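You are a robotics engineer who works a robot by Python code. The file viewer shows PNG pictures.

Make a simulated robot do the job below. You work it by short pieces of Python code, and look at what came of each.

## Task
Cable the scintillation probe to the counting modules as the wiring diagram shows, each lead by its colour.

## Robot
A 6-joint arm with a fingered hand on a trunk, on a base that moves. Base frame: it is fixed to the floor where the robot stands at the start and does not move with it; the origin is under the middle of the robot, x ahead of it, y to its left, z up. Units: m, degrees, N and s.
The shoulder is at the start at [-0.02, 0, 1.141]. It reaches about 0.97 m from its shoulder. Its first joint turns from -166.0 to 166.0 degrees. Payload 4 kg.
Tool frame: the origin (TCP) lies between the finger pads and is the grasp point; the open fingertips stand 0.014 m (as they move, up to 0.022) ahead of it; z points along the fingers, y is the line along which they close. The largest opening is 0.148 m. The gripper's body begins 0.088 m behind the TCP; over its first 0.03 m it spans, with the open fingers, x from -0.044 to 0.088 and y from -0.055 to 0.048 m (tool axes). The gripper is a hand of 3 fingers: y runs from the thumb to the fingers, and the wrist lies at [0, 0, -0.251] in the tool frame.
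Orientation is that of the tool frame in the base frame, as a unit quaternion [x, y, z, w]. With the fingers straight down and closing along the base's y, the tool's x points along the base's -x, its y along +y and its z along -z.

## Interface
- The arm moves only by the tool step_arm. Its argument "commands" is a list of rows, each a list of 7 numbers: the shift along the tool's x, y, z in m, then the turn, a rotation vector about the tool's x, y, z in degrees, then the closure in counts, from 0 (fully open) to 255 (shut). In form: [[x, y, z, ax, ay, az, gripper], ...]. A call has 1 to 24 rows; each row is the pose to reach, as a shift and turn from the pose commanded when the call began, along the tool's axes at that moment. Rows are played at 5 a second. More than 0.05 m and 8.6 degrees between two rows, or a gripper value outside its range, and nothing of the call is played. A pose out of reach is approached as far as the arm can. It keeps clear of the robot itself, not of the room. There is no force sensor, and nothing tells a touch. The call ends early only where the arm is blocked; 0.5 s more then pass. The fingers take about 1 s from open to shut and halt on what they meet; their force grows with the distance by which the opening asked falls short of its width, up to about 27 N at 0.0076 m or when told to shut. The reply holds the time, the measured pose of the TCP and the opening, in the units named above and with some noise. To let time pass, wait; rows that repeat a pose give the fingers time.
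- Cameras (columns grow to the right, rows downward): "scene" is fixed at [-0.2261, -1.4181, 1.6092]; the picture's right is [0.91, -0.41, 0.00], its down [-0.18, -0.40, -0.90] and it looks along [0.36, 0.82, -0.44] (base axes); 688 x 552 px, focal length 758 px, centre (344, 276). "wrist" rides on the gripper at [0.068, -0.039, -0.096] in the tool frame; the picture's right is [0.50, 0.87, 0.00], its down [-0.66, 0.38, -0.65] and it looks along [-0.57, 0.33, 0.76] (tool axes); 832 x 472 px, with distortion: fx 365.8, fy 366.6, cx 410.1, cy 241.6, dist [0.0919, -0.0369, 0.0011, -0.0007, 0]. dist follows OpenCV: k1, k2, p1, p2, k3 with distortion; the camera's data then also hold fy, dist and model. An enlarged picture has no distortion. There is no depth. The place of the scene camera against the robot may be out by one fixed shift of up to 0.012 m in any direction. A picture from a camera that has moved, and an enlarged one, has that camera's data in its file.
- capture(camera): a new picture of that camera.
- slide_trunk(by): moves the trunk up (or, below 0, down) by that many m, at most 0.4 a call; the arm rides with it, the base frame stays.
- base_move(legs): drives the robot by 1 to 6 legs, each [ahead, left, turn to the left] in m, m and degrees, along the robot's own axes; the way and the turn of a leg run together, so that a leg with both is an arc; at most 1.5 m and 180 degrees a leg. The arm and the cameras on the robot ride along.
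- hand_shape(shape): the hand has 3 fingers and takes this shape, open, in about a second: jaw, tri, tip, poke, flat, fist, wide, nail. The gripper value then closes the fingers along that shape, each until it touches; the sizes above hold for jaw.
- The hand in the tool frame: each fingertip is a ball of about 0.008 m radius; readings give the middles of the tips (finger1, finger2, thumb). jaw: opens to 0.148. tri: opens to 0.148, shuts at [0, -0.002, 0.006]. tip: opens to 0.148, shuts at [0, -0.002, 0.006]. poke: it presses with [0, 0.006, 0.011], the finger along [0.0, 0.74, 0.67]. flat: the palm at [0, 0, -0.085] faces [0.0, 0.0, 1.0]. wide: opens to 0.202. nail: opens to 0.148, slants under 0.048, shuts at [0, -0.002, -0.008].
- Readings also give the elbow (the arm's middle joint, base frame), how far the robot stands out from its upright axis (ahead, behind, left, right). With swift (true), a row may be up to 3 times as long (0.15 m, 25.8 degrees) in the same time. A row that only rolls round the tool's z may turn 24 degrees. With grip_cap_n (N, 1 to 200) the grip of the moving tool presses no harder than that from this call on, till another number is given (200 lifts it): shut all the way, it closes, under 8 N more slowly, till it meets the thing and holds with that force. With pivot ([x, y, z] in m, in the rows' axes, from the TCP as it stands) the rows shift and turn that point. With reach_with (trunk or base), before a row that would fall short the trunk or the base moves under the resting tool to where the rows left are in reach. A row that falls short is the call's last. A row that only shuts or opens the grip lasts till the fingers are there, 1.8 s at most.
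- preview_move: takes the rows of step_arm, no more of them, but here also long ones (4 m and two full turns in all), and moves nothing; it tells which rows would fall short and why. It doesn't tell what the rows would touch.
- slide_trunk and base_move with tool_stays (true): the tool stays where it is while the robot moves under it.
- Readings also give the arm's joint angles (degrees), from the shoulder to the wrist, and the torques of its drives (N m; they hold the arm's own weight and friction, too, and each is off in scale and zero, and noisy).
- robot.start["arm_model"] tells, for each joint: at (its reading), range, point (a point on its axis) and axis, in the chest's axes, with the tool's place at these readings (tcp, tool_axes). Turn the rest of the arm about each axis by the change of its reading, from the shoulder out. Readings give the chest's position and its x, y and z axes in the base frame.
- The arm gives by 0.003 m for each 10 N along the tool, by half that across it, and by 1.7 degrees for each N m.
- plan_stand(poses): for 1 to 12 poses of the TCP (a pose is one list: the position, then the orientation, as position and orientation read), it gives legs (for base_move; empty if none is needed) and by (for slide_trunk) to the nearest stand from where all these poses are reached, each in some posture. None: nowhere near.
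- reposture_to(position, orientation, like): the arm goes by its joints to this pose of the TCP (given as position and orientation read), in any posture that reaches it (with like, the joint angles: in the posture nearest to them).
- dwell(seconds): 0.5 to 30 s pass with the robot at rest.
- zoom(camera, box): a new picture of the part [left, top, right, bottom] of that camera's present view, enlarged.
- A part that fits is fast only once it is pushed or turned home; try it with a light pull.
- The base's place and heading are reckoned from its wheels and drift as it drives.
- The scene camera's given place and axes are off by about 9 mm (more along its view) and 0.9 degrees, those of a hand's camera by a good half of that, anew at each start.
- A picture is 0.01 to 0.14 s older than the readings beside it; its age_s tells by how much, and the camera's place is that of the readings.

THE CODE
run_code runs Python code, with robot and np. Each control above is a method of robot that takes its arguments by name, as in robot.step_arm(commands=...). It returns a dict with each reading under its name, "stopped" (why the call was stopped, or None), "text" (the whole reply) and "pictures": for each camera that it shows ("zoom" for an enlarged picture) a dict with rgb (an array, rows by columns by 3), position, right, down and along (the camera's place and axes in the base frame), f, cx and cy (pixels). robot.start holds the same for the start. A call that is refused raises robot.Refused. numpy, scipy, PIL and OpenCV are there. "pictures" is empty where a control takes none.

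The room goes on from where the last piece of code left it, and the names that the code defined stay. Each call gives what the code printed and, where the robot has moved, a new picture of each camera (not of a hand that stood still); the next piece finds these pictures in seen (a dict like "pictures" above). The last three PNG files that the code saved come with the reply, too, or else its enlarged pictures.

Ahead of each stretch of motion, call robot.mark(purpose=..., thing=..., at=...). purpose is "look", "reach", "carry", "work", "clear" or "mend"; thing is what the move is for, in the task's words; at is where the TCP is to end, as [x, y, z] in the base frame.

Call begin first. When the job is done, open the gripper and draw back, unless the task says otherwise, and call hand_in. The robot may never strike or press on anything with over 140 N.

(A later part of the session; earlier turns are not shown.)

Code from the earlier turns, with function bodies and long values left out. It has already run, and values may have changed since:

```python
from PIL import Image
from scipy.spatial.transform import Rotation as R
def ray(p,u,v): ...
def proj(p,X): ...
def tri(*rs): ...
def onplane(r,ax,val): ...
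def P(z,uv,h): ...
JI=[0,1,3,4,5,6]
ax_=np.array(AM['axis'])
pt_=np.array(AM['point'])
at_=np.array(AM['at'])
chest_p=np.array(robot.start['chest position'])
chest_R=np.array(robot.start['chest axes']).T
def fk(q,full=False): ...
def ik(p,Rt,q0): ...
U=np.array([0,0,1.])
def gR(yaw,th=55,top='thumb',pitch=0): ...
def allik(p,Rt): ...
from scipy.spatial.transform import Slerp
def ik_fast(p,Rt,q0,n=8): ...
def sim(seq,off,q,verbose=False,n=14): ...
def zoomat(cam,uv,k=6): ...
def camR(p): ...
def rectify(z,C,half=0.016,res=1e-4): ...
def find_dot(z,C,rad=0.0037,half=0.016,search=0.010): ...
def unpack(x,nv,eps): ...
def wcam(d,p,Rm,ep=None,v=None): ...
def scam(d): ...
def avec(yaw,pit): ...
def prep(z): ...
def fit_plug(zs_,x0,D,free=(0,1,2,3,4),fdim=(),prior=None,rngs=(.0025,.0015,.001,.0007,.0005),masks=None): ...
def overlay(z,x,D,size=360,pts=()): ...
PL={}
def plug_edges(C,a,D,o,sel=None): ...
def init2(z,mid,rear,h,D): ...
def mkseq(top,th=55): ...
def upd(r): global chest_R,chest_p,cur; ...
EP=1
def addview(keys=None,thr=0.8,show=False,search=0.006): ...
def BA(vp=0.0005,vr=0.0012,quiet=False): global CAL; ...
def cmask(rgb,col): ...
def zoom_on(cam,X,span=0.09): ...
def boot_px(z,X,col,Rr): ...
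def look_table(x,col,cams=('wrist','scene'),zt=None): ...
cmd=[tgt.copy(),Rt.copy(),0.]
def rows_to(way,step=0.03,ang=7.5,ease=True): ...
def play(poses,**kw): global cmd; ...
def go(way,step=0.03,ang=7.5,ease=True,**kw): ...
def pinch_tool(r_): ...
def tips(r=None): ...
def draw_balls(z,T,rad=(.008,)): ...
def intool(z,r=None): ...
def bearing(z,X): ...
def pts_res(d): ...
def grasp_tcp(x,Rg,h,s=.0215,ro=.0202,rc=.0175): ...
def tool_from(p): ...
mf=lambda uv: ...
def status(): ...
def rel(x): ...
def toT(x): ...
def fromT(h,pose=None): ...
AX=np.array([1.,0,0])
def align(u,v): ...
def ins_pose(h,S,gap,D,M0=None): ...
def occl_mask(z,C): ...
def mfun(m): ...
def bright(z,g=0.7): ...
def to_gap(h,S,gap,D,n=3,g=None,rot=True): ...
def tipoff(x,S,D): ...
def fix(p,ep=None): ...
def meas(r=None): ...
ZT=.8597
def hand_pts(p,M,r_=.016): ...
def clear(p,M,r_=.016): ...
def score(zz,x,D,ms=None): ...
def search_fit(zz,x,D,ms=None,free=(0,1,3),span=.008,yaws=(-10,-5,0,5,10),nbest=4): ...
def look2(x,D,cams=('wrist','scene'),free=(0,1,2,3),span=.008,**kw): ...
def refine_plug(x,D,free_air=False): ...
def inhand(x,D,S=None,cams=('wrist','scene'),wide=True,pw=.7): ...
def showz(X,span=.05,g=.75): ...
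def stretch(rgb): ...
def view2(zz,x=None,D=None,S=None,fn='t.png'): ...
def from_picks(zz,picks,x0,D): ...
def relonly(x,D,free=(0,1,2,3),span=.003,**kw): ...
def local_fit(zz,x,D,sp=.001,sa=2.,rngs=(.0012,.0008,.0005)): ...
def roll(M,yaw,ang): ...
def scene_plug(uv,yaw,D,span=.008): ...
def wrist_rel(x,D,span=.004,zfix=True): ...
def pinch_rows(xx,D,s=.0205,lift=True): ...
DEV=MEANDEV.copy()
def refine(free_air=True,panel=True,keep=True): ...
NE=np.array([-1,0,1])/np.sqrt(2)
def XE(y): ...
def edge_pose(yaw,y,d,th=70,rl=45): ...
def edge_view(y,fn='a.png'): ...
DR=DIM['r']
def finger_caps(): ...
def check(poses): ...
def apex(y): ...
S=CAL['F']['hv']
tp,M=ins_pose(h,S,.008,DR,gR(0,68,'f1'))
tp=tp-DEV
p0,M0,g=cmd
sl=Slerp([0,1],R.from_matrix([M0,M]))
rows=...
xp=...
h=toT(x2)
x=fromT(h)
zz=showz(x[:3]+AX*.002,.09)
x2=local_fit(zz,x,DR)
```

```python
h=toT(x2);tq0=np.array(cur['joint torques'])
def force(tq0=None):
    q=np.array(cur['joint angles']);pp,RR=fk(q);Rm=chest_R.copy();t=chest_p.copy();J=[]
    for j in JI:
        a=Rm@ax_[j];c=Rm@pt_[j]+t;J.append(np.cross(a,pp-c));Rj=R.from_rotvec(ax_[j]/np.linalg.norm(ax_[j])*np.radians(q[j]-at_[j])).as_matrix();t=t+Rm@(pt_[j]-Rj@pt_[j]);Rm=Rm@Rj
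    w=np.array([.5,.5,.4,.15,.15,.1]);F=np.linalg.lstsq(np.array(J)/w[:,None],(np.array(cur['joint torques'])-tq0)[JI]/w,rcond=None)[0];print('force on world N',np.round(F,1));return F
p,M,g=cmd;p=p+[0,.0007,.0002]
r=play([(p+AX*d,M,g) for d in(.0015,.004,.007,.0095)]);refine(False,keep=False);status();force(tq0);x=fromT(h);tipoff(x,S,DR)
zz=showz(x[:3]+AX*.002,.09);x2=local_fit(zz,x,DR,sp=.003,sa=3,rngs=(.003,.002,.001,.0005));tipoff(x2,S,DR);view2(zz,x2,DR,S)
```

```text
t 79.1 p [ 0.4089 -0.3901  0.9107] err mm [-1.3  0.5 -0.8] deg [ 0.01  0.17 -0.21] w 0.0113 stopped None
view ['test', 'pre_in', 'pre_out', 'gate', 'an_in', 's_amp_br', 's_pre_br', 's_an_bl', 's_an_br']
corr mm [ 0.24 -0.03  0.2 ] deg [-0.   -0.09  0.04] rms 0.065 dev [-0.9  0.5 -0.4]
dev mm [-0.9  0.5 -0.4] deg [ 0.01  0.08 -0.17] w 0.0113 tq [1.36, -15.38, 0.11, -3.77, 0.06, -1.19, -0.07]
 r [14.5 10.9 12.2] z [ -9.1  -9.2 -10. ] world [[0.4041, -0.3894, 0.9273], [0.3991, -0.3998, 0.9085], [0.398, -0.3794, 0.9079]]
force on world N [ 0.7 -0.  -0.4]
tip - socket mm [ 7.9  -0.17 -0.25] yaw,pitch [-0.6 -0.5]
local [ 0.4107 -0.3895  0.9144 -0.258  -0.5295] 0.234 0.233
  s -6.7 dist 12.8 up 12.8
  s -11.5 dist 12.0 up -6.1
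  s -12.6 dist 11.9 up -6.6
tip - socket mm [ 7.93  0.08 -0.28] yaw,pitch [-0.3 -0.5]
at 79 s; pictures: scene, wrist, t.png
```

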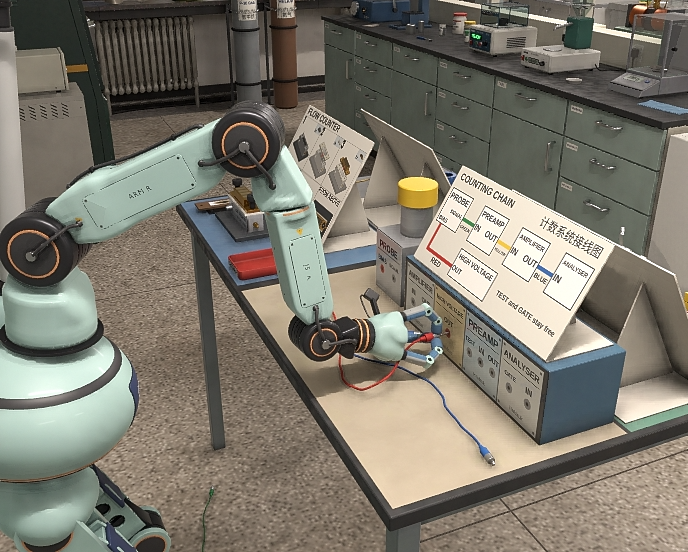

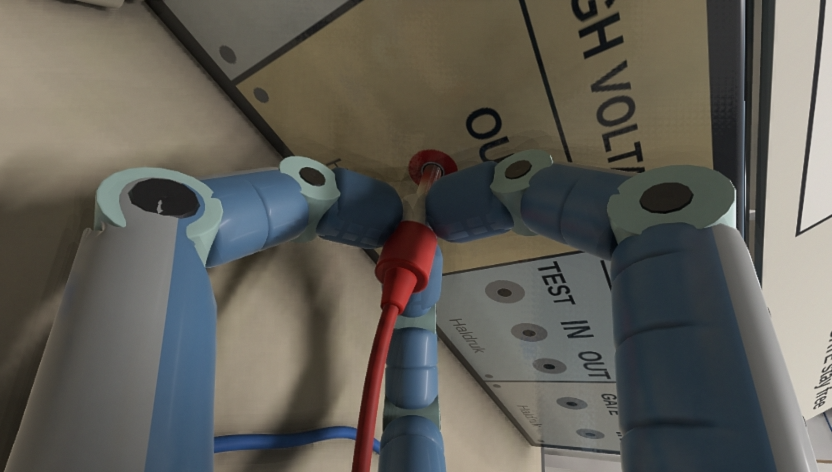

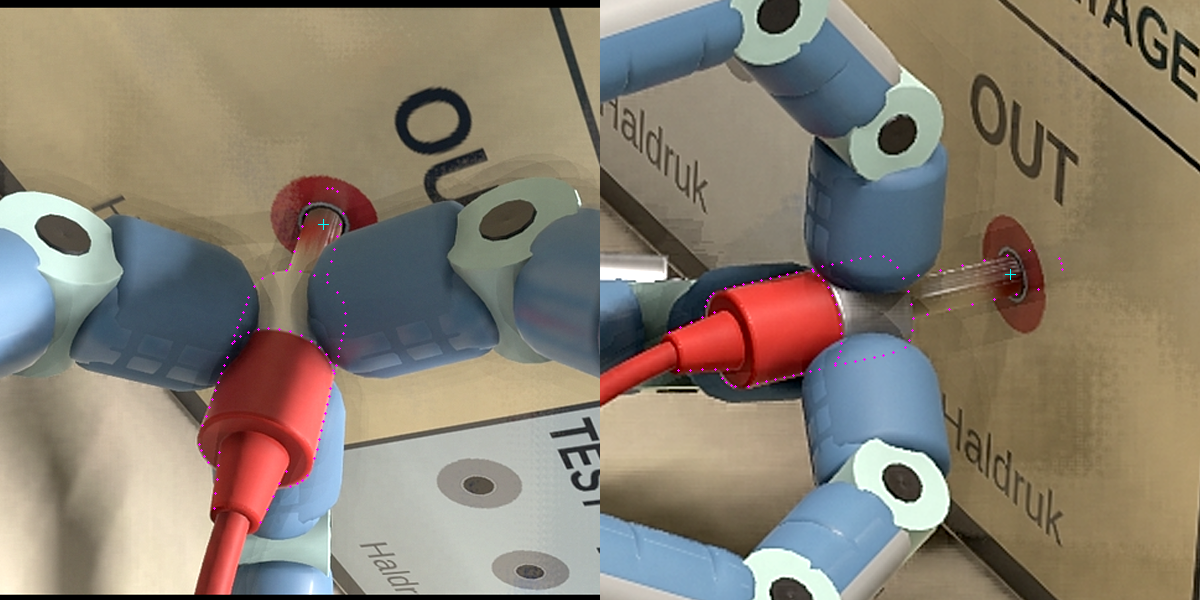

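```python
h=toT(x2);p,M,g=cmd;p=p+[0,0,.0002]
r=play([(p+AX*d,M,g) for d in(.005,.010,.014,.017)]);refine(False,keep=False);status();force(tq0);x=fromT(h);tipoff(x,S,DR)
zz=showz(x[:3]-AX*.008,.08);x2=local_fit(zz,x,DR,sp=.003,sa=3,rngs=(.003,.002,.001,.0005));tipoff(x2,S,DR);view2(zz,x2,DR,S)
```

```text
t 80.4 p [ 0.422  -0.3906  0.9119] err mm [-5.2  0.1  0.3] deg [-0.01  0.12 -0.16] w 0.0116 stopped None
view ['test', 'pre_in', 'pre_out', 'gate', 'an_in', 's_amp_br', 's_pre_br', 's_an_bl', 's_an_br']
corr mm [-0.71  0.26 -0.91] deg [ 0.02 -0.03 -0.  ] rms 0.068 dev [-5.9  0.3 -0.6]
dev mm [-5.9  0.3 -0.6] deg [ 0.01  0.09 -0.16] w 0.0116 tq [-0.81, -17.24, -0.02, -8.0, 0.07, -1.8, -0.03]
 r [14.2 11.  12.2] z [ -9.3  -8.6 -10. ] world [[0.4159, -0.391, 0.927], [0.4118, -0.4001, 0.9083], [0.4101, -0.3796, 0.9079]]
force on world N [12.9  0.1 -1.3]
tip - socket mm [19.97 -0.13 -0.29] yaw,pitch [-0.3 -0.5]
local [ 0.4217 -0.3896  0.9142 -0.1718 -0.6401] 0.184 0.232
  s -6.0 dist 12.8 up 12.7
  s -9.9 dist 12.2 up -6.1
  s -11.6 dist 11.8 up -6.4
tip - socket mm [18.97  0.02 -0.5 ] yaw,pitch [-0.2 -0.6]
at 80 s; pictures: scene, wrist, t.png
```

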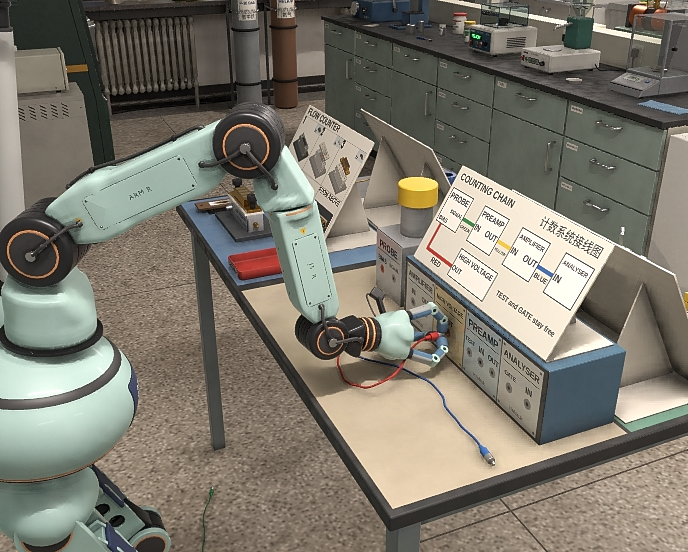

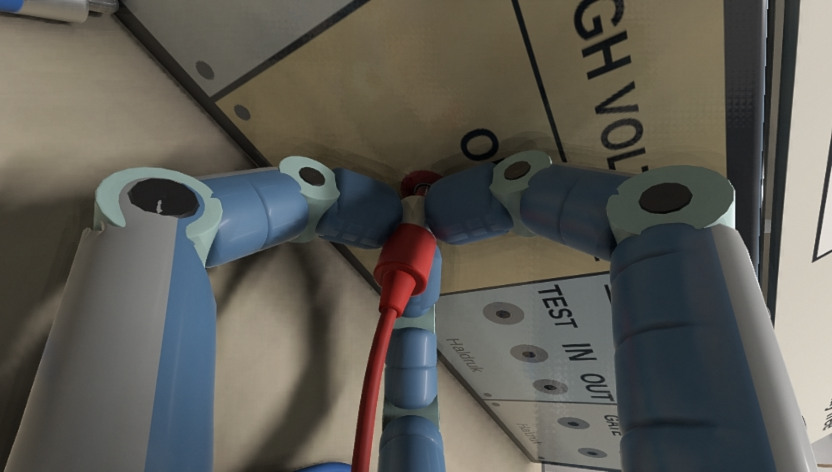

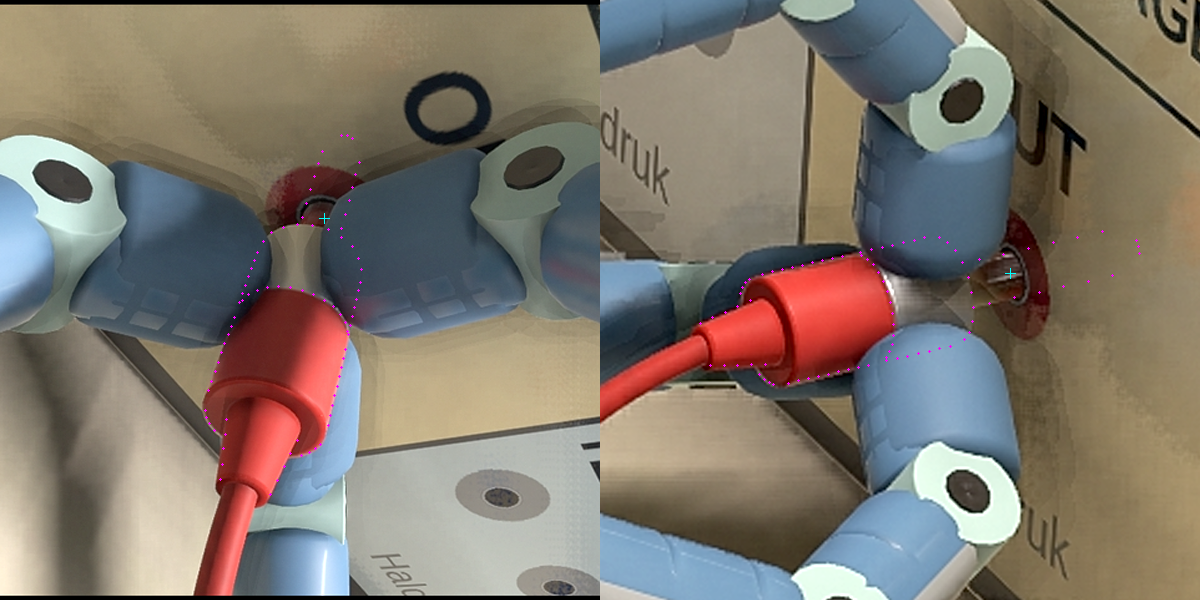

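```python
p,M,g=cmd;p1=p-AX*.0055;p2=p1-AX*.0115
r=play([(p-AX*.003,M,g),(p1,M,g),(p1,M,218),(p1-AX*.006,M,218),(p2,M,218),(p2,M,255)],grip_cap_n=24);refine(keep=False);status();force(tq0)
zz=showz(x2[:3]-AX*.012,.08);x2=local_fit(zz,x2,DR,sp=.003,sa=3,rngs=(.003,.002,.001,.0005));tipoff(x2,S,DR);view2(zz,x2,DR,S)
```

```text
t 83.2 p [ 0.4085 -0.3905  0.912 ] err mm [-1.6  0.1  0.4] deg [ 0.07  0.03 -0.19] w 0.0108 stopped None
view ['test', 'pre_in', 'pre_out', 'gate', 'an_in', 's_amp_br', 's_pre_br', 's_an_bl', 's_an_br']
corr mm [-0.02 -0.21  0.15] deg [-0.06 -0.05  0.02] rms 0.082 dev [-1.6 -0.1  0.7]
dev mm [-1.6 -0.1  0.7] deg [ 0.01 -0.02 -0.17] w 0.0108 tq [1.04, -14.73, 0.01, -3.16, -0.05, -0.58, -0.12]
 r [15.1 12.  13.2] z [-8.4 -8.1 -7.7] world [[0.4043, -0.3914, 0.9291], [0.3992, -0.401, 0.9081], [0.3994, -0.3794, 0.9078]]
force on world N [ 1.2  0.2 -2.5]
local [ 0.4217 -0.3895  0.9141  0.3458 -0.2227] 0.194 0.194
  s -17.5 dist 15.0 up 14.9
  s -22.6 dist 12.9 up -6.1
  s -22.2 dist 12.0 up -6.4
tip - socket mm [18.94  0.34 -0.44] yaw,pitch [ 0.3 -0.2]
at 83 s; pictures: scene, wrist, t.png
```

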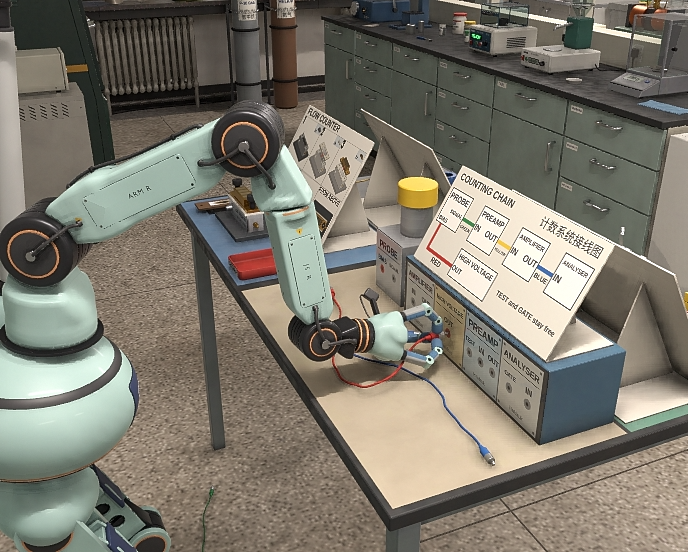

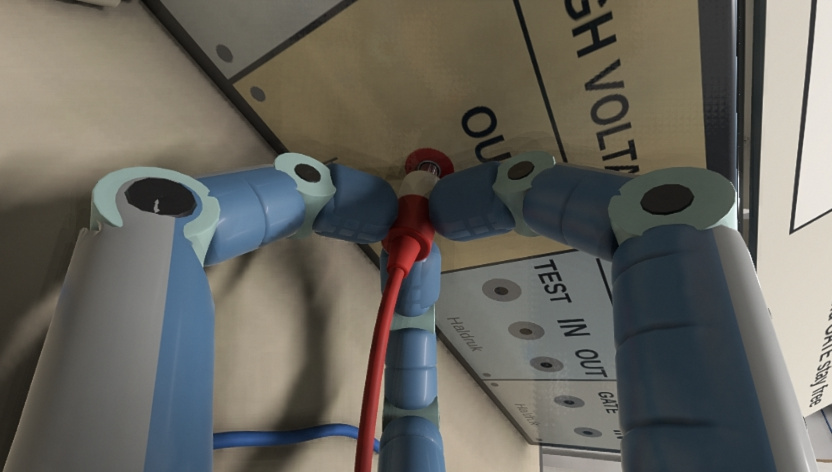

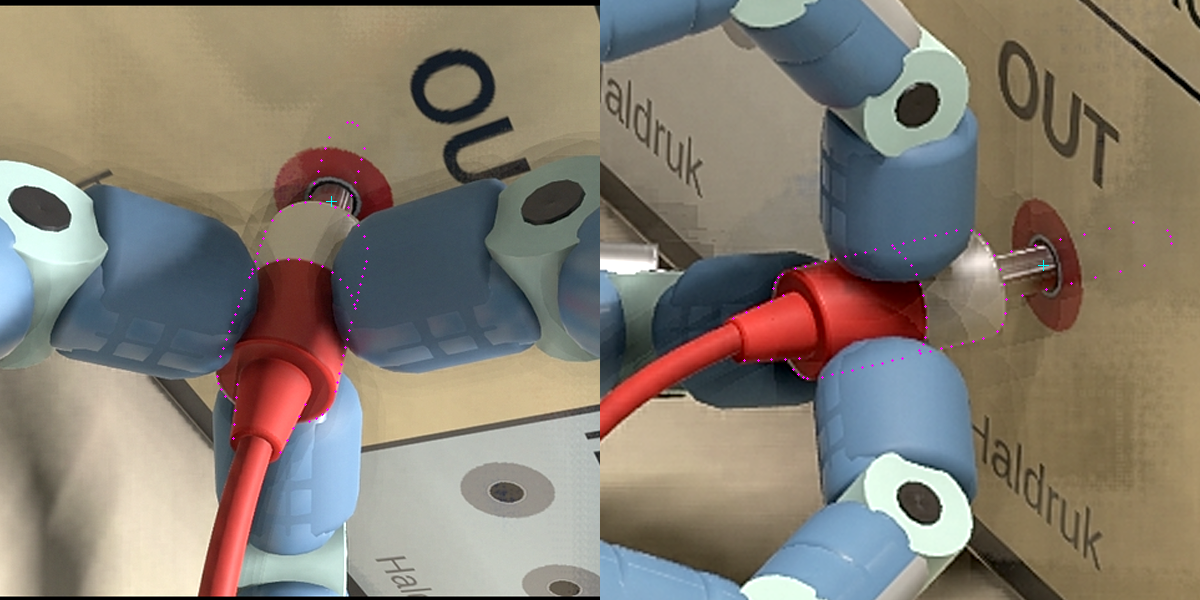

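```python
h=toT(x2);p,M,g=cmd
r=play([(p+AX*d,M,g) for d in(.003,.006,.008,.010)]);refine(False,keep=False);status();force(tq0);x=fromT(h);tipoff(x,S,DR)
zz=showz(x[:3]-AX*.012,.08);x2=local_fit(zz,x,DR,sp=.003,sa=3,rngs=(.003,.002,.001,.0005));tipoff(x2,S,DR);view2(zz,x2,DR,S)
```

```text
t 84.4 p [ 0.4154 -0.3905  0.912 ] err mm [-4.8  0.2  0.4] deg [ 0.03 -0.31 -0.24] w 0.0112 stopped None
view ['test', 'pre_in', 'pre_out', 'gate', 'an_in', 's_amp_br', 's_pre_br', 's_an_bl', 's_an_br']
corr mm [-1.17  0.1   0.67] deg [-0.02 -0.12  0.04] rms 0.069 dev [-5.8  0.3  1.3]
dev mm [-5.8  0.3  1.3] deg [ 0.01 -0.43 -0.2 ] w 0.0112 tq [-1.65, -14.22, 0.09, -5.77, -0.18, -0.06, -0.05]
 r [15.2 12.1 12.5] z [-8.5 -8.9 -9.4] world [[0.4099, -0.3905, 0.9298], [0.4045, -0.4012, 0.9098], [0.4036, -0.3796, 0.909]]
force on world N [13.3  0.6 -7.6]
tip - socket mm [24.69  0.8   0.48] yaw,pitch [0.3 0.2]
local [ 0.4258 -0.3894  0.9146 -0.1373 -1.5037] 0.127 0.195
  s -16.3 dist 14.8 up 14.8
  s -21.1 dist 12.9 up -5.3
  s -22.0 dist 11.5 up -6.1
tip - socket mm [22.98  0.17 -0.6 ] yaw,pitch [-0.1 -1.5]
at 84 s; pictures: scene, wrist, t.png
```

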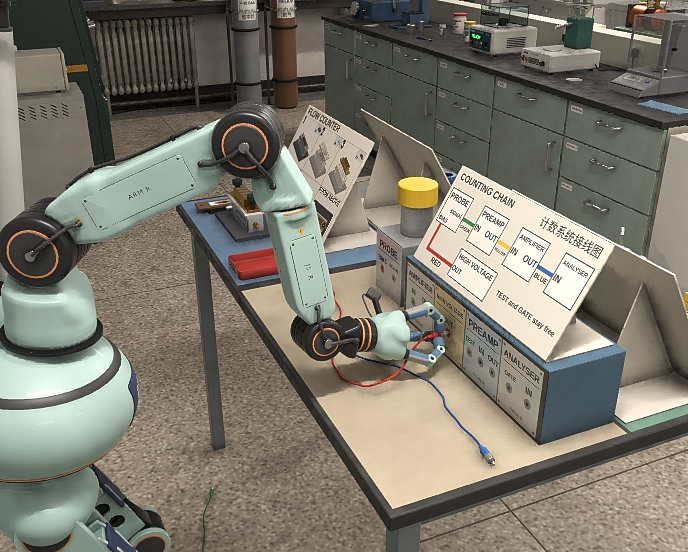

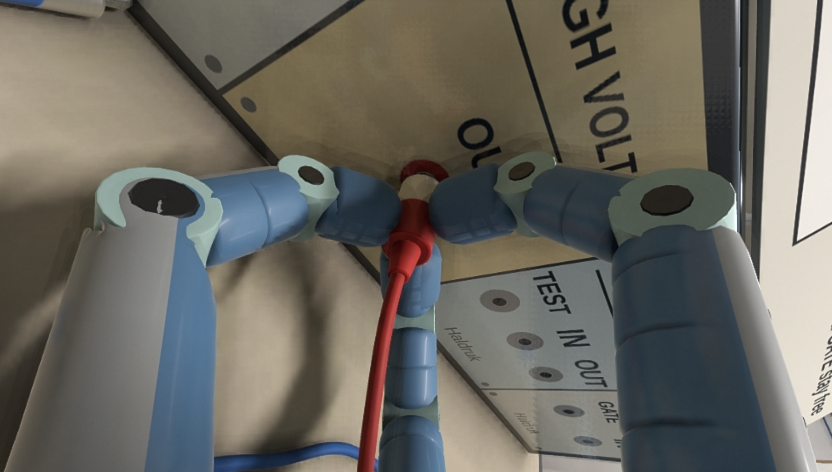

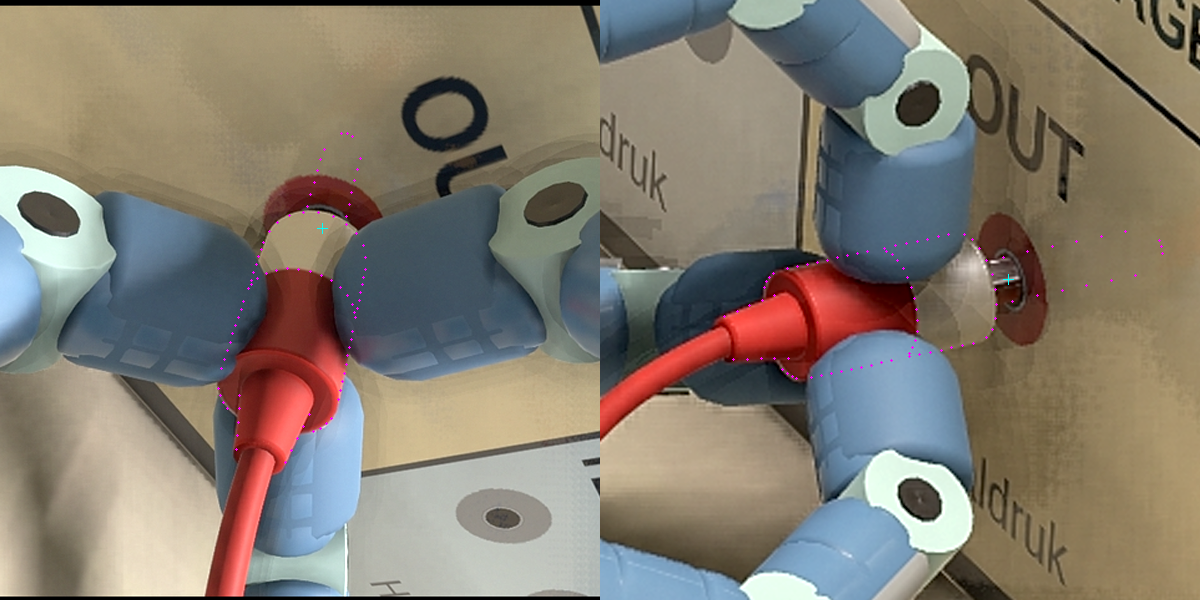

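```python
h=toT(x2);p,M,g=cmd;p=p+[0,0,.0004]
r=play([(p+AX*d,M,g) for d in(.003,.006,.0085)]);refine(False,keep=False);status();force(tq0);x=fromT(h);tipoff(x,S,DR)
zz=showz(x[:3]-AX*.014,.07);x2=local_fit(zz,x,DR,sp=.003,sa=3,rngs=(.003,.002,.001,.0005));tipoff(x2,S,DR);view2(zz,x2,DR,S)
```

```text
t 85.1 p [ 0.4213 -0.3908  0.9137] err mm [-7.4 -0.2  1.6] deg [ 0.01 -0.31 -0.19] w 0.0113 stopped None
view ['test', 'pre_in', 'pre_out', 'gate', 'an_in', 's_amp_br', 's_pre_br', 's_an_bl', 's_an_br']
corr mm [-0.46  0.29 -0.72] deg [ 0.02 -0.05  0.  ] rms 0.074 dev [-7.8  0.2  1. ]
dev mm [-7.8  0.2  1. ] deg [ 0.03 -0.36 -0.19] w 0.0113 tq [-1.34, -15.77, 0.05, -8.47, -0.12, -0.82, -0.01]
 r [14.6 12.1 12.9] z [-9.  -8.9 -8.9] world [[0.4158, -0.3914, 0.9294], [0.411, -0.4013, 0.91], [0.4107, -0.3791, 0.9094]]
force on world N [18.1 -0.2 -6. ]
tip - socket mm [29.53 -0.01 -0.55] yaw,pitch [-0.1 -1.6]
local [ 0.4323 -0.3896  0.9146  0.3888 -1.4054] 0.188 0.189
  s -16.9 dist 14.5 up 14.4
  s -21.3 dist 12.7 up -5.1
  s -21.4 dist 12.1 up -5.7
tip - socket mm [29.57  0.26 -0.57] yaw,pitch [ 0.4 -1.4]
at 85 s; pictures: scene, wrist, t.png
```

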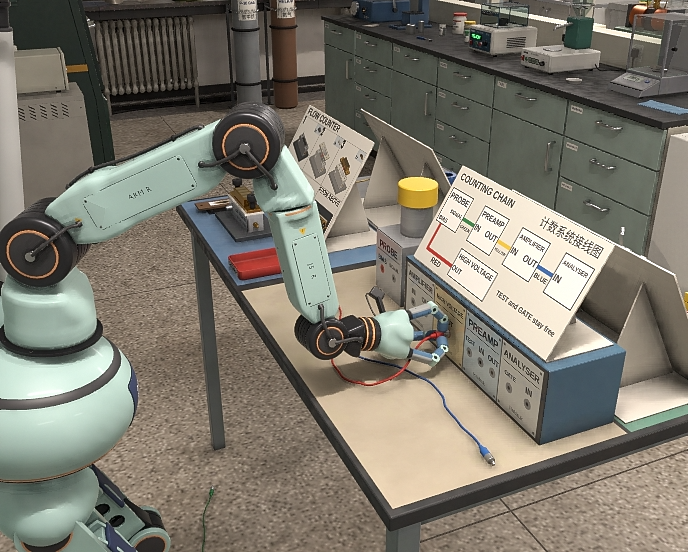

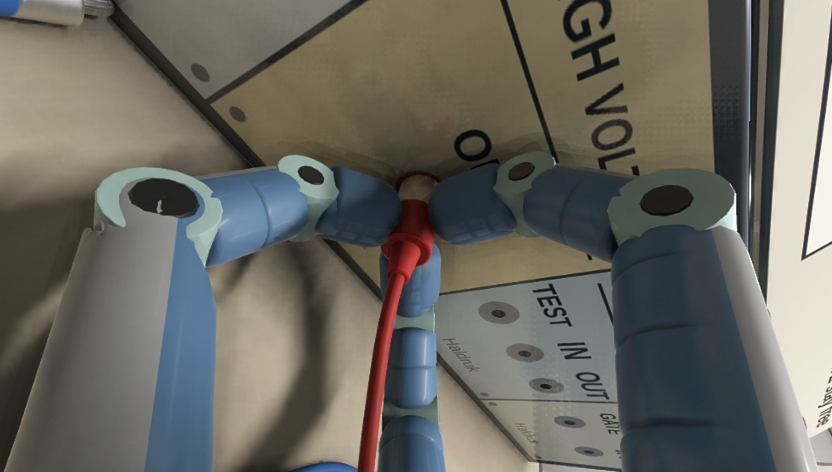

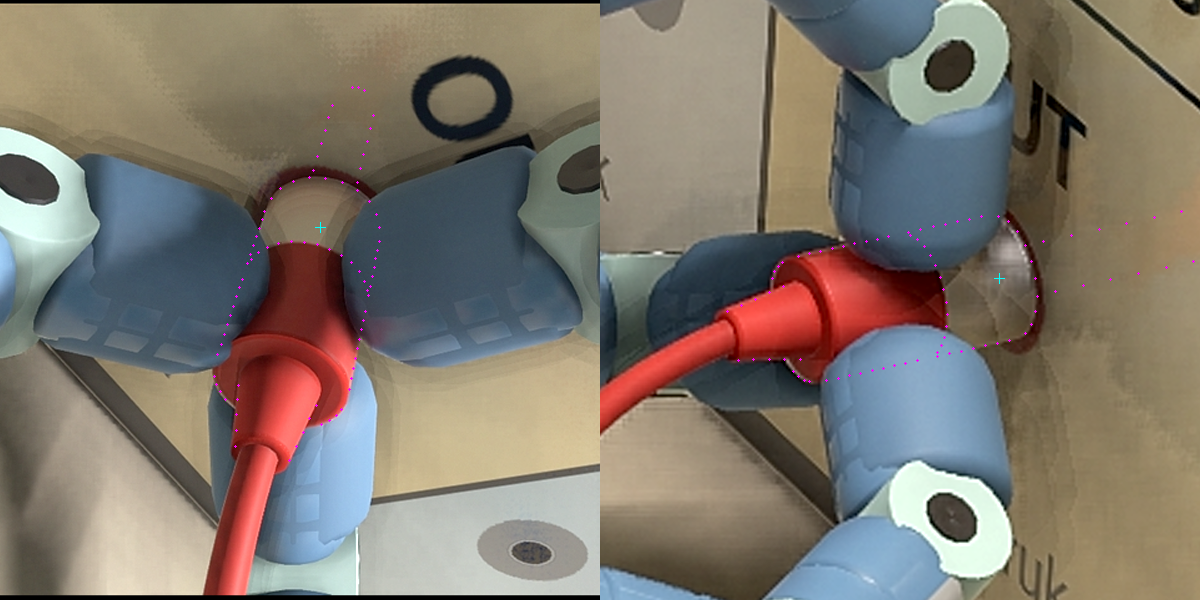

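```python
p,M,g=cmd
r=play([(p-AX*d,M,g) for d in(.004,.0075,.0095)]);refine(False,keep=False);status();force(tq0)
zz=showz(x2[:3]-AX*.014,.07);x2=local_fit(zz,x2,DR,sp=.003,sa=3,rngs=(.002,.001,.0005));tipoff(x2,S,DR);view2(zz,x2,DR,S)
```

```text
t 86.0 p [ 0.4196 -0.3905  0.9134] err mm [0.4 0.2 1.4] deg [-0.04 -0.45 -0.07] w 0.0101 stopped None
view ['test', 'pre_in', 'pre_out', 'gate', 'an_in', 's_amp_br', 's_pre_br', 's_an_bl', 's_an_br']
corr mm [-0.02  0.23 -0.69] deg [ 0.03 -0.02 -0.04] rms 0.072 dev [0.4 0.4 0.7]
dev mm [0.4 0.4 0.7] deg [-0.01 -0.47 -0.11] w 0.0101 tq [1.84, -13.59, 0.0, -1.4, -0.26, 0.18, -0.1]
 r [15.2 12.1 12.9] z [-8.8 -8.9 -8.9] world [[0.4148, -0.3908, 0.9297], [0.4097, -0.4011, 0.9097], [0.4093, -0.3791, 0.9089]]
force on world N [-2.2  0.2 -4.1]
local [ 0.4323 -0.3896  0.9145  0.2863 -1.3702] 0.193 0.192
  s -17.9 dist 14.8 up 14.7
  s -22.6 dist 12.6 up -5.4
  s -22.8 dist 12.3 up -6.2
tip - socket mm [29.56  0.18 -0.59] yaw,pitch [ 0.3 -1.4]
at 86 s; pictures: scene, wrist, t.png
```

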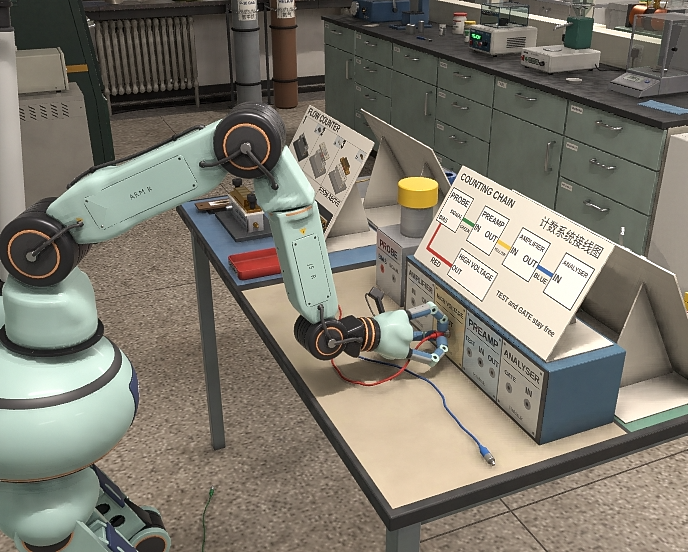

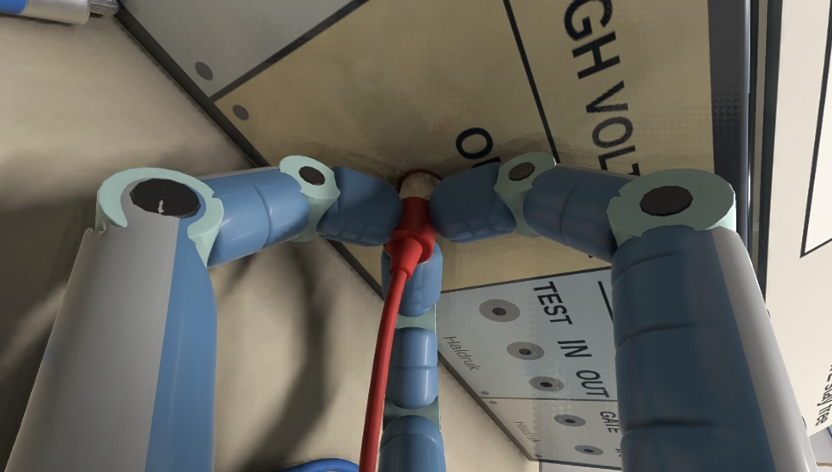

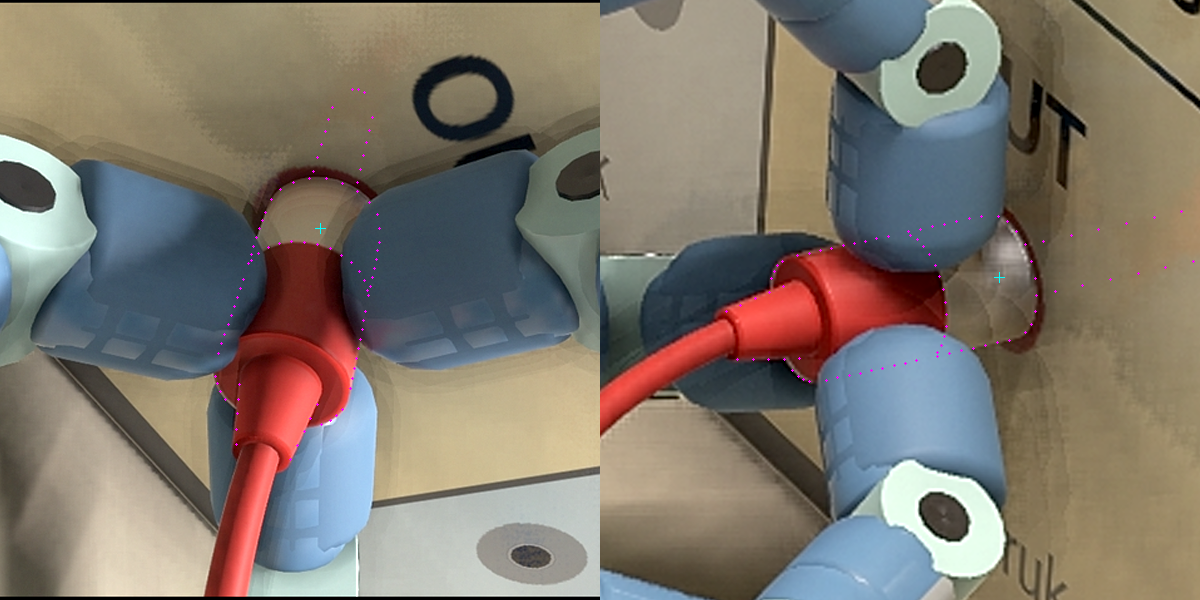

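```python
p,M,g=cmd;xr=PL['red far'].copy();xr[2]=ZT+DR['R']
def mid_tool(r_): return np.array([-.866*r_/2,-.5*r_/2,-.0085])
def hover_tcp(x,Rg,hh,s=.0215,ro=.0225,rc=.015):
    t=x[:3]-avec(x[3],0)*s-Rg@mid_tool(rc);t[2]=ZT+hh-(Rg@mid_tool(ro))[2];return t-DEV
Rg=gR(xr[3],33,'f1');tcp=hover_tcp(xr,Rg,.045);sl=Slerp([0,1],R.from_matrix([M,Rg]))
robot.mark(purpose='clear',thing='red plug in HIGH VOLTAGE OUT',at=(p+[-.045,0,.05]).tolist())
r=play([(p+AX*.001,M,205)]+rows_to([(p+[-.014,0,.004],M,205),(p+[-.045,0,.05],M,205)],.014,7)[0:0]+[(p+[-.008,0,.001],M,205),(p+[-.022,0,.012],M,205),(p+[-.036,0,.032],M,205),(p+[-.048,.004,.056],sl(.04).as_matrix(),205)])
rows=rows_to([(np.array([.33,-.25,.985]),sl(.5).as_matrix(),205),(tcp+[0,-.02,.03],sl(.96).as_matrix(),205),(tcp,Rg,205)],.03,7.5);check(rows)
robot.mark(purpose='reach',thing='red lead, far plug',at=tcp.tolist())
r=play(rows);refine();status()
```

```text
t 87.5 p [ 0.37   -0.3849  0.9675] err mm [-1.2  1.7 -0.5] deg [ 0.01 -0.27 -0.26] w 0.0291 stopped None
end q [  -1.   36.  105. -126.  -42.  111.] margin [135.  79.  23.  38.  51.  61.] min|j6| 42.0 max step 8.0
t 91.0 p [ 0.2929 -0.0559  0.9025] err mm [ 0.6  1.5 -1.3] deg [-0.09 -0.11 -0.01] w 0.0291 stopped None
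view ['bias']
dev mm [-0.9  1.  -0.3] deg [-0.09 -0.11 -0.01] w 0.0291 tq [0.83, -14.87, -0.14, -5.44, 0.21, -0.34, -0.07]
 r [23.6 23.  23.4] z [-8.5 -8.4 -8. ] world [[0.2937, -0.0414, 0.9234], [0.31, -0.0721, 0.9043], [0.2702, -0.0691, 0.9036]]
at 91 s; pictures: scene, wrist, 851_zoom.png
```

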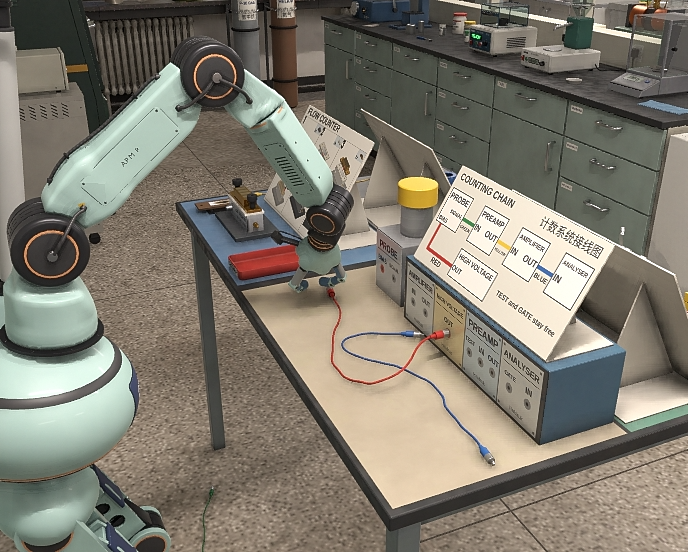

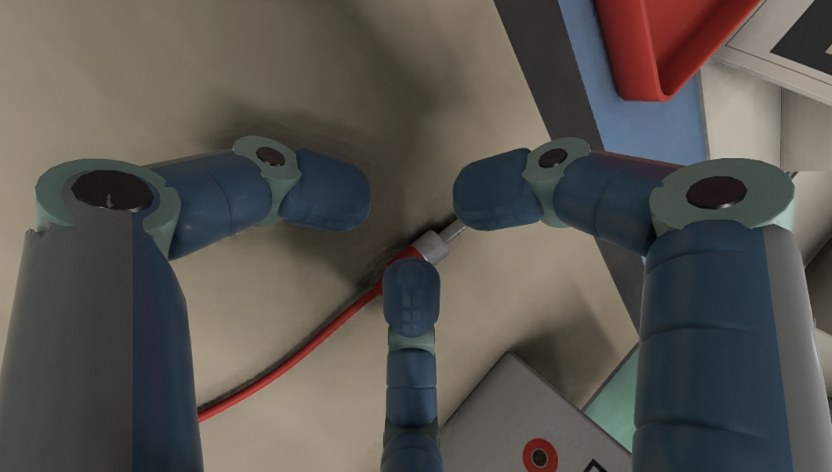

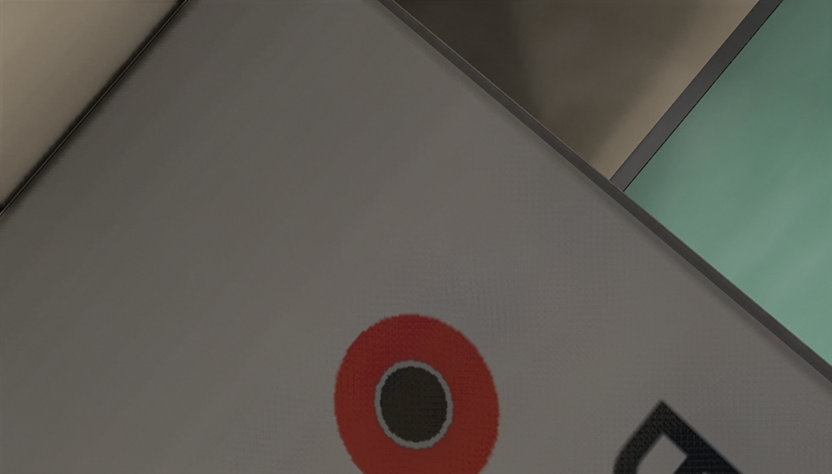

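```python
wb=fix(robot.capture(camera='wrist')['pictures']['wrist'],EP)
A=onplane(ray(wb,440,240),2,ZT+.0074);B=onplane(ray(wb,375,293),2,ZT+.005);a=(A-B);yaw=np.degrees(np.arctan2(a[1],a[0]));print(A,B,yaw)
x=look2(np.r_[A,yaw,0],DR,free=(0,1,3),span=.008)
```

```text
[ 0.3359 -0.0466  0.8671] [ 0.3309 -0.0859  0.8647] 82.64326982535616
fit [ 0.3364 -0.0476  0.8671 81.2961  0.    ] score 0.222
  s -0.3 dist 70.9 up 56.3
  s -28.3 dist 43.4 up 37.2
  s -31.3 dist 72.1 up 36.5
at 91 s; pictures: t.png
```

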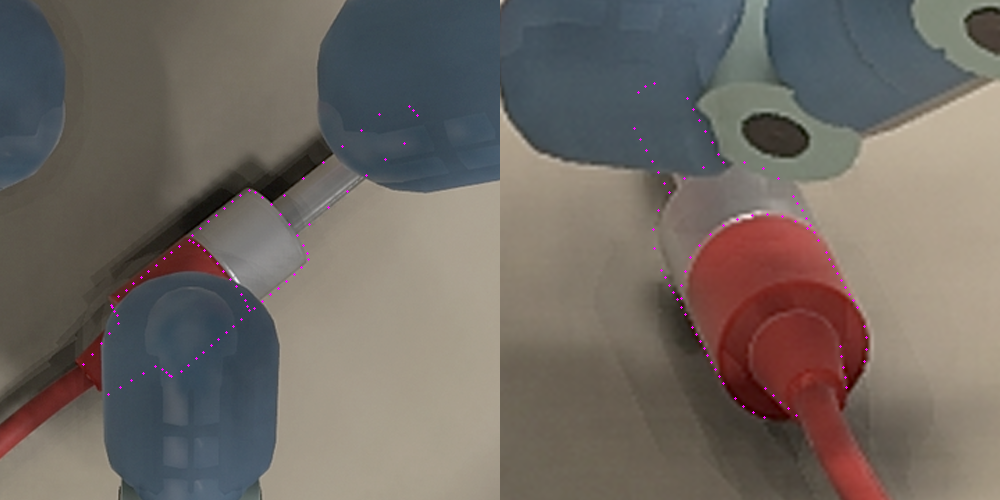

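```python
Rg=gR(x[3],31,'f1');tcp=hover_tcp(x,Rg,.0135,s=.0225)
r=go([(tcp+[-.008,-.002,.016],Rg,205),(tcp,Rg,205)],step=.014,ang=6);refine(panel=False);status()
xx=wrist_rel(x,DR)
```

```text
t 92.3 p [ 0.3349 -0.0592  0.8701] err mm [-1.1  0.8 -1.7] deg [0.09 0.29 0.11] w 0.0291 stopped None
dev mm [-1.3  0.9 -0.4] deg [0.09 0.29 0.11] w 0.0291 tq [0.21, -16.14, -0.09, -5.69, 0.21, -0.27, -0.12]
 r [23.6 23.  23.4] z [-8.5 -8.4 -8. ] world [[0.3383, -0.0438, 0.8908], [0.3523, -0.0762, 0.8726], [0.3127, -0.0705, 0.8721]]
fit [ 0.337  -0.0472  0.8671 79.6245  0.    ] score 0.322
wrist [ 0.3367 -0.0473  0.8677 79.4849  0.    ]
  s 3.8 dist 23.2 up 23.1
  s -25.5 dist 21.2 up 4.9
  s -27.2 dist 19.8 up 4.5
at 92 s; pictures: scene, wrist, a.png
```

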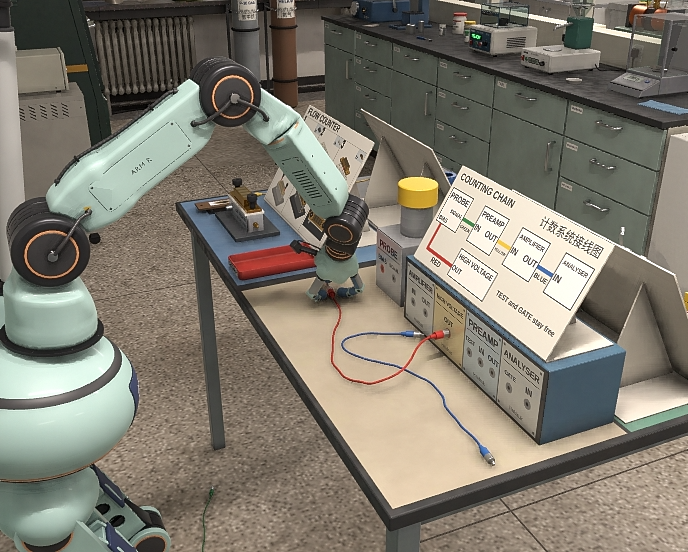

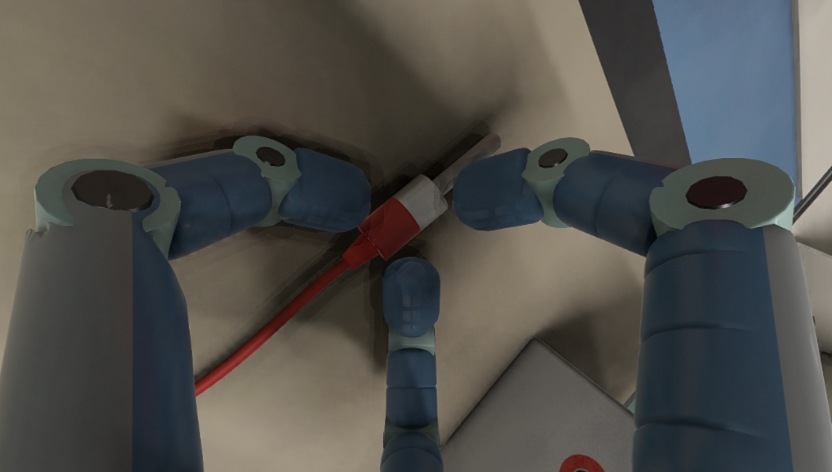

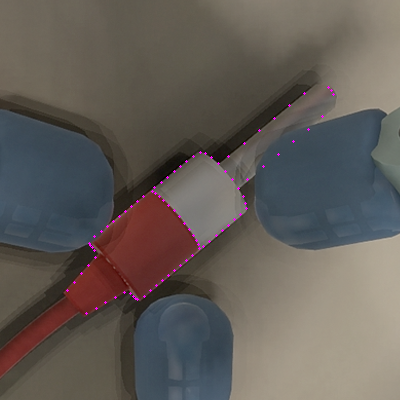

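```python
def nail_pinch_rows(xx,D,s_open=.0262):
    T=tips();mid=(T[1]+T[2])/2;a=avec(xx[3],0);d=(xx[:3]-a*s_open)-mid;up=mid[2]-xx[2];d[2]=0
    dy=np.clip((xx[3]-np.degrees(np.arctan2(cmd[1][1,2],cmd[1][0,2]))+180)%360-180,-6,6);Q=R.from_euler('z',dy,degrees=True).as_matrix()
    M=Q@cmd[1];off=mid-meas()[0];p=cmd[0]+d+off-Q@off
    dz=up-(.0067-D['R']);g0=cmd[2];print('shift',d*1e3,'yaw',dy,'down',dz*1e3)
    return [(p-U*(dz-.003),M,g0),(p-U*dz,M,g0),(p-U*(dz+.0005),M,g0+12),(p-U*(dz+.0015),M,g0+26),(p-U*(dz+.002),M,250)]
def pinch_h(th,s=.021,wedge=.003,r_=.0155):
    M=gR(0,th,'f1');a=M.T@AX;u=M.T@U;return np.r_[mid_tool(r_)+a*s-u*wedge,a]
def edge_hover(h,sg,yc,D,th,gap=.004):
    AE=avec(90*sg-.2,0);M0=roll(gR(90*sg-.2,th,'f1'),90*sg,-45*sg);M=align(M0@h[3:],AE)@M0
    return apex(yc)+NE*(D['R']+gap)-M@h[:3]-DEV,M
rows=nail_pinch_rows(xx,DR);p,M0,g=rows[-1]
h=pinch_h(31);YC=-.005;tp,M=edge_hover(h,1,YC,DR,31);sl=Slerp([0,1],R.from_matrix([M0,M]))
robot.mark(purpose='reach',thing='red lead, far plug',at=p.tolist())
r=play(rows,grip_cap_n=6);status()
rows=rows_to([(p+[-.002,0,.014],M0,g),(np.array([.25,-.04,.905]),sl(.35).as_matrix(),g),(np.array([.160,-.018,.892]),sl(.9).as_matrix(),g),(tp,M,g)],.02,6.5);check(rows)
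```

```text
shift [-0.6113  0.2682  0.    ] yaw -1.811200937873025 down 5.381228389886494
t 94.0 p [ 0.3346 -0.0603  0.8666] err mm [-1.2 -0.4  2.1] deg [ 0.12  0.14 -0.04] w 0.0205 stopped None
dev mm [-1.2 -0.4  2.1] deg [ 0.12  0.14 -0.04] w 0.0205 tq [0.97, -14.0, 0.02, -4.14, -0.16, -0.04, -0.11]
 r [15.9 15.2 15.4] z [-10.8 -10.7 -10.5] world [[0.3364, -0.0524, 0.884], [0.3456, -0.0742, 0.872], [0.3191, -0.0691, 0.8719]]
end q [-15.  43. 152. -20. -73. -14.] margin [149.  75.  -5.  37.  42.  54.] min|j6| 27.0 max step 21.0
at 94 s; pictures: scene, wrist
```

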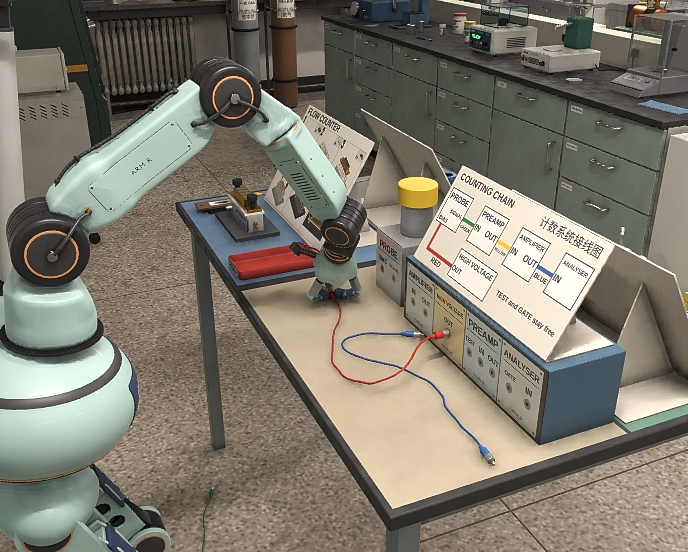

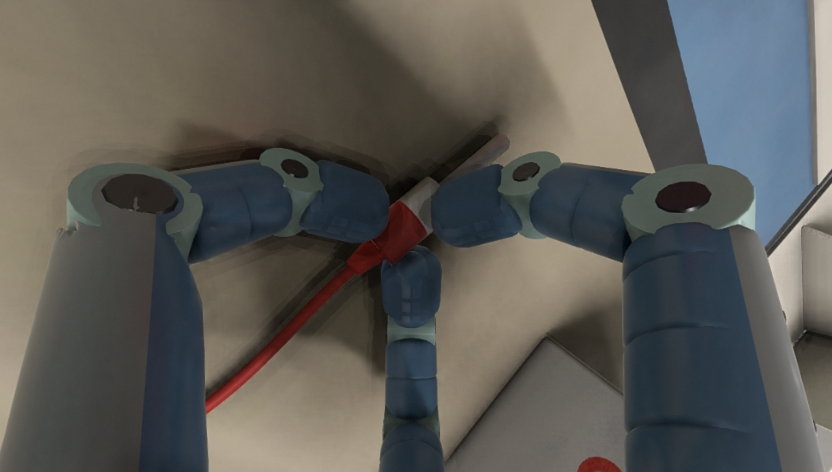

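```python
x2=wrist_rel(xx,DR,span=.004)
for yc in(.03,.06):
  for rl in(30,38,45):
    M=roll(gR(90,31,'f1'),90,-rl);q,e=ik(apex(yc)+NE*.012-M@h[:3]-DEV,M,[-15,43,0,140,-20,-73,-14]);print(yc,rl,np.round(q[JI]))
```

```text
fit [ 0.337  -0.0483  0.8671 78.0348  0.    ] score 0.243
wrist [ 0.3369 -0.0483  0.8672 77.9887  0.    ]
  s -4.1 dist 16.8 up 16.8
  s -23.5 dist 14.7 up 4.7
  s -24.0 dist 13.9 up 4.7
0.03 30 [-20.  34. 147. -25. -47.   4.]
0.03 38 [-21.  38. 149. -18. -59.  -5.]
0.03 45 [-23.  43. 151. -13. -71. -11.]
0.06 30 [-25.  34. 145. -20. -45.   5.]
0.06 38 [-27.  38. 147. -12. -58.  -4.]
0.06 45 [-29.  42. 149.  -8. -69. -10.]
at 94 s; pictures: a.png
```

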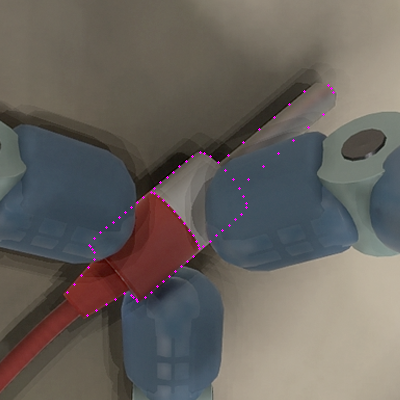

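```python
p,M0,g=cmd;p=p+avec(78,0)*.001
robot.mark(purpose='mend',thing='red lead, far plug',at=p.tolist())
r=play([(p+U*.002,M0,221),(p+U*.002,M0,221),(p+U*.0008,M0,221),(p+U*.0003,M0,250),(p+U*.008,M0,250),(p+U*.018+[-.006,0,0],M0,250)],grip_cap_n=6);refine(panel=False);status()
x=fromT(pinch_h(31,.022));z=zoom_on('wrist',x[:3],.1);m=[mfun(occl_mask(z,x[:3]-avec(*x[3:])*.02))]
def wrist_hand(x,D,wide=True):
    z=zoom_on('wrist',x[:3]-avec(*x[3:])*(.014-D['Lp']/2),.07+D['Lp']);ms=[mfun(occl_mask(z,x[:3]-avec(*x[3:])*.02))]
    p,M=meas();h0=toT(x);a=h0[3:];e1=np.cross(a,[.866,.5,0]);e1/=np.linalg.norm(e1);e2=np.cross(e1,a);B=h0[:3]-a*.018;c=[]
    T=tips();lat=(T[1]-T[2])/np.linalg.norm(T[1]-T[2]);mid=(T[1]+T[2])/2
    for ds in np.arange(-.008,.0061,.002):
        for du in(-.003,-.0015,0,.0015,.003):
            for dp in(-10,-5,0,5,10):
                for dy in(-6,0,6):
                    a2=a+e2*np.tan(np.radians(dp))+e1*np.tan(np.radians(dy));a2/=np.linalg.norm(a2)
                    x0=fromT(np.r_[B+e2*du+a2*(.018+ds),a2]);c.append((score([z],x0,D,ms),x0))
    c.sort(key=lambda t:-t[0]);out=[]
    def prior(xx):
        a=avec(*xx[3:]);d=mid-xx[:3];return np.r_[.7*((d-a*(d@a))@lat)/.0007,(xx[:3]-x[:3])/.008,(xx[3:]-x[3:])/15]
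    for s,x0 in c[:5]:
        xx,_,e=fit_plug([z],x0,D,masks=ms,prior=prior,rngs=(.002,.0012,.0008,.0005));out.append((score([z],xx,D,ms),xx))
    out.sort(key=lambda t:-t[0]);x2=out[0][1];print('in hand',x2,'score',round(float(out[0][0]),3));relT(x2)
    Image.fromarray(overlay(bright(z),x2,D,500)).save('a.png');return x2
def relT(x):
    h=toT(x);a=h[3:];t=np.array([.866,.5,0]);u=t-a*(t@a);u/=np.linalg.norm(u);l=np.cross(u,a);o=[]
    for f in np.array(cur['fingertips']):d=f-h[:3];o.append('s %.1f up %.1f lat %.1f'%(d@a*1e3,d@u*1e3,d@l*1e3))
    print('  ',' | '.join(o),' theta %.1f yaw %.1f'%(np.degrees(np.arctan2(a[2],a@t)),np.degrees(np.arcsin(a@np.array([-.5,.866,0])))))
x2=wrist_hand(x,DR)
```

```text
t 95.7 p [ 0.3299 -0.0588  0.8825] err mm [-0.1  0.1  0.1] deg [ 0.07  0.15 -0.1 ] w 0.0162 stopped None
dev mm [-1.1  0.7 -0.1] deg [ 0.07  0.15 -0.1 ] w 0.0162 tq [0.32, -15.81, 0.19, -5.45, 0.21, -0.4, -0.16]
 r [13.1 14.4 15.7] z [-10.3  -8.9  -9.6] world [[0.3307, -0.0525, 0.8979], [0.3398, -0.0704, 0.8867], [0.3134, -0.067, 0.8867]]
in hand [ 0.3303 -0.0457  0.8797 81.8595 -5.2017] score 0.216
   s -8.3 up 17.6 lat -0.2 | s -23.7 up 5.6 lat -12.6 | s -24.0 up 3.9 lat 14.0  theta 36.3 yaw -2.4
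at 96 s; pictures: scene, wrist, a.png
```

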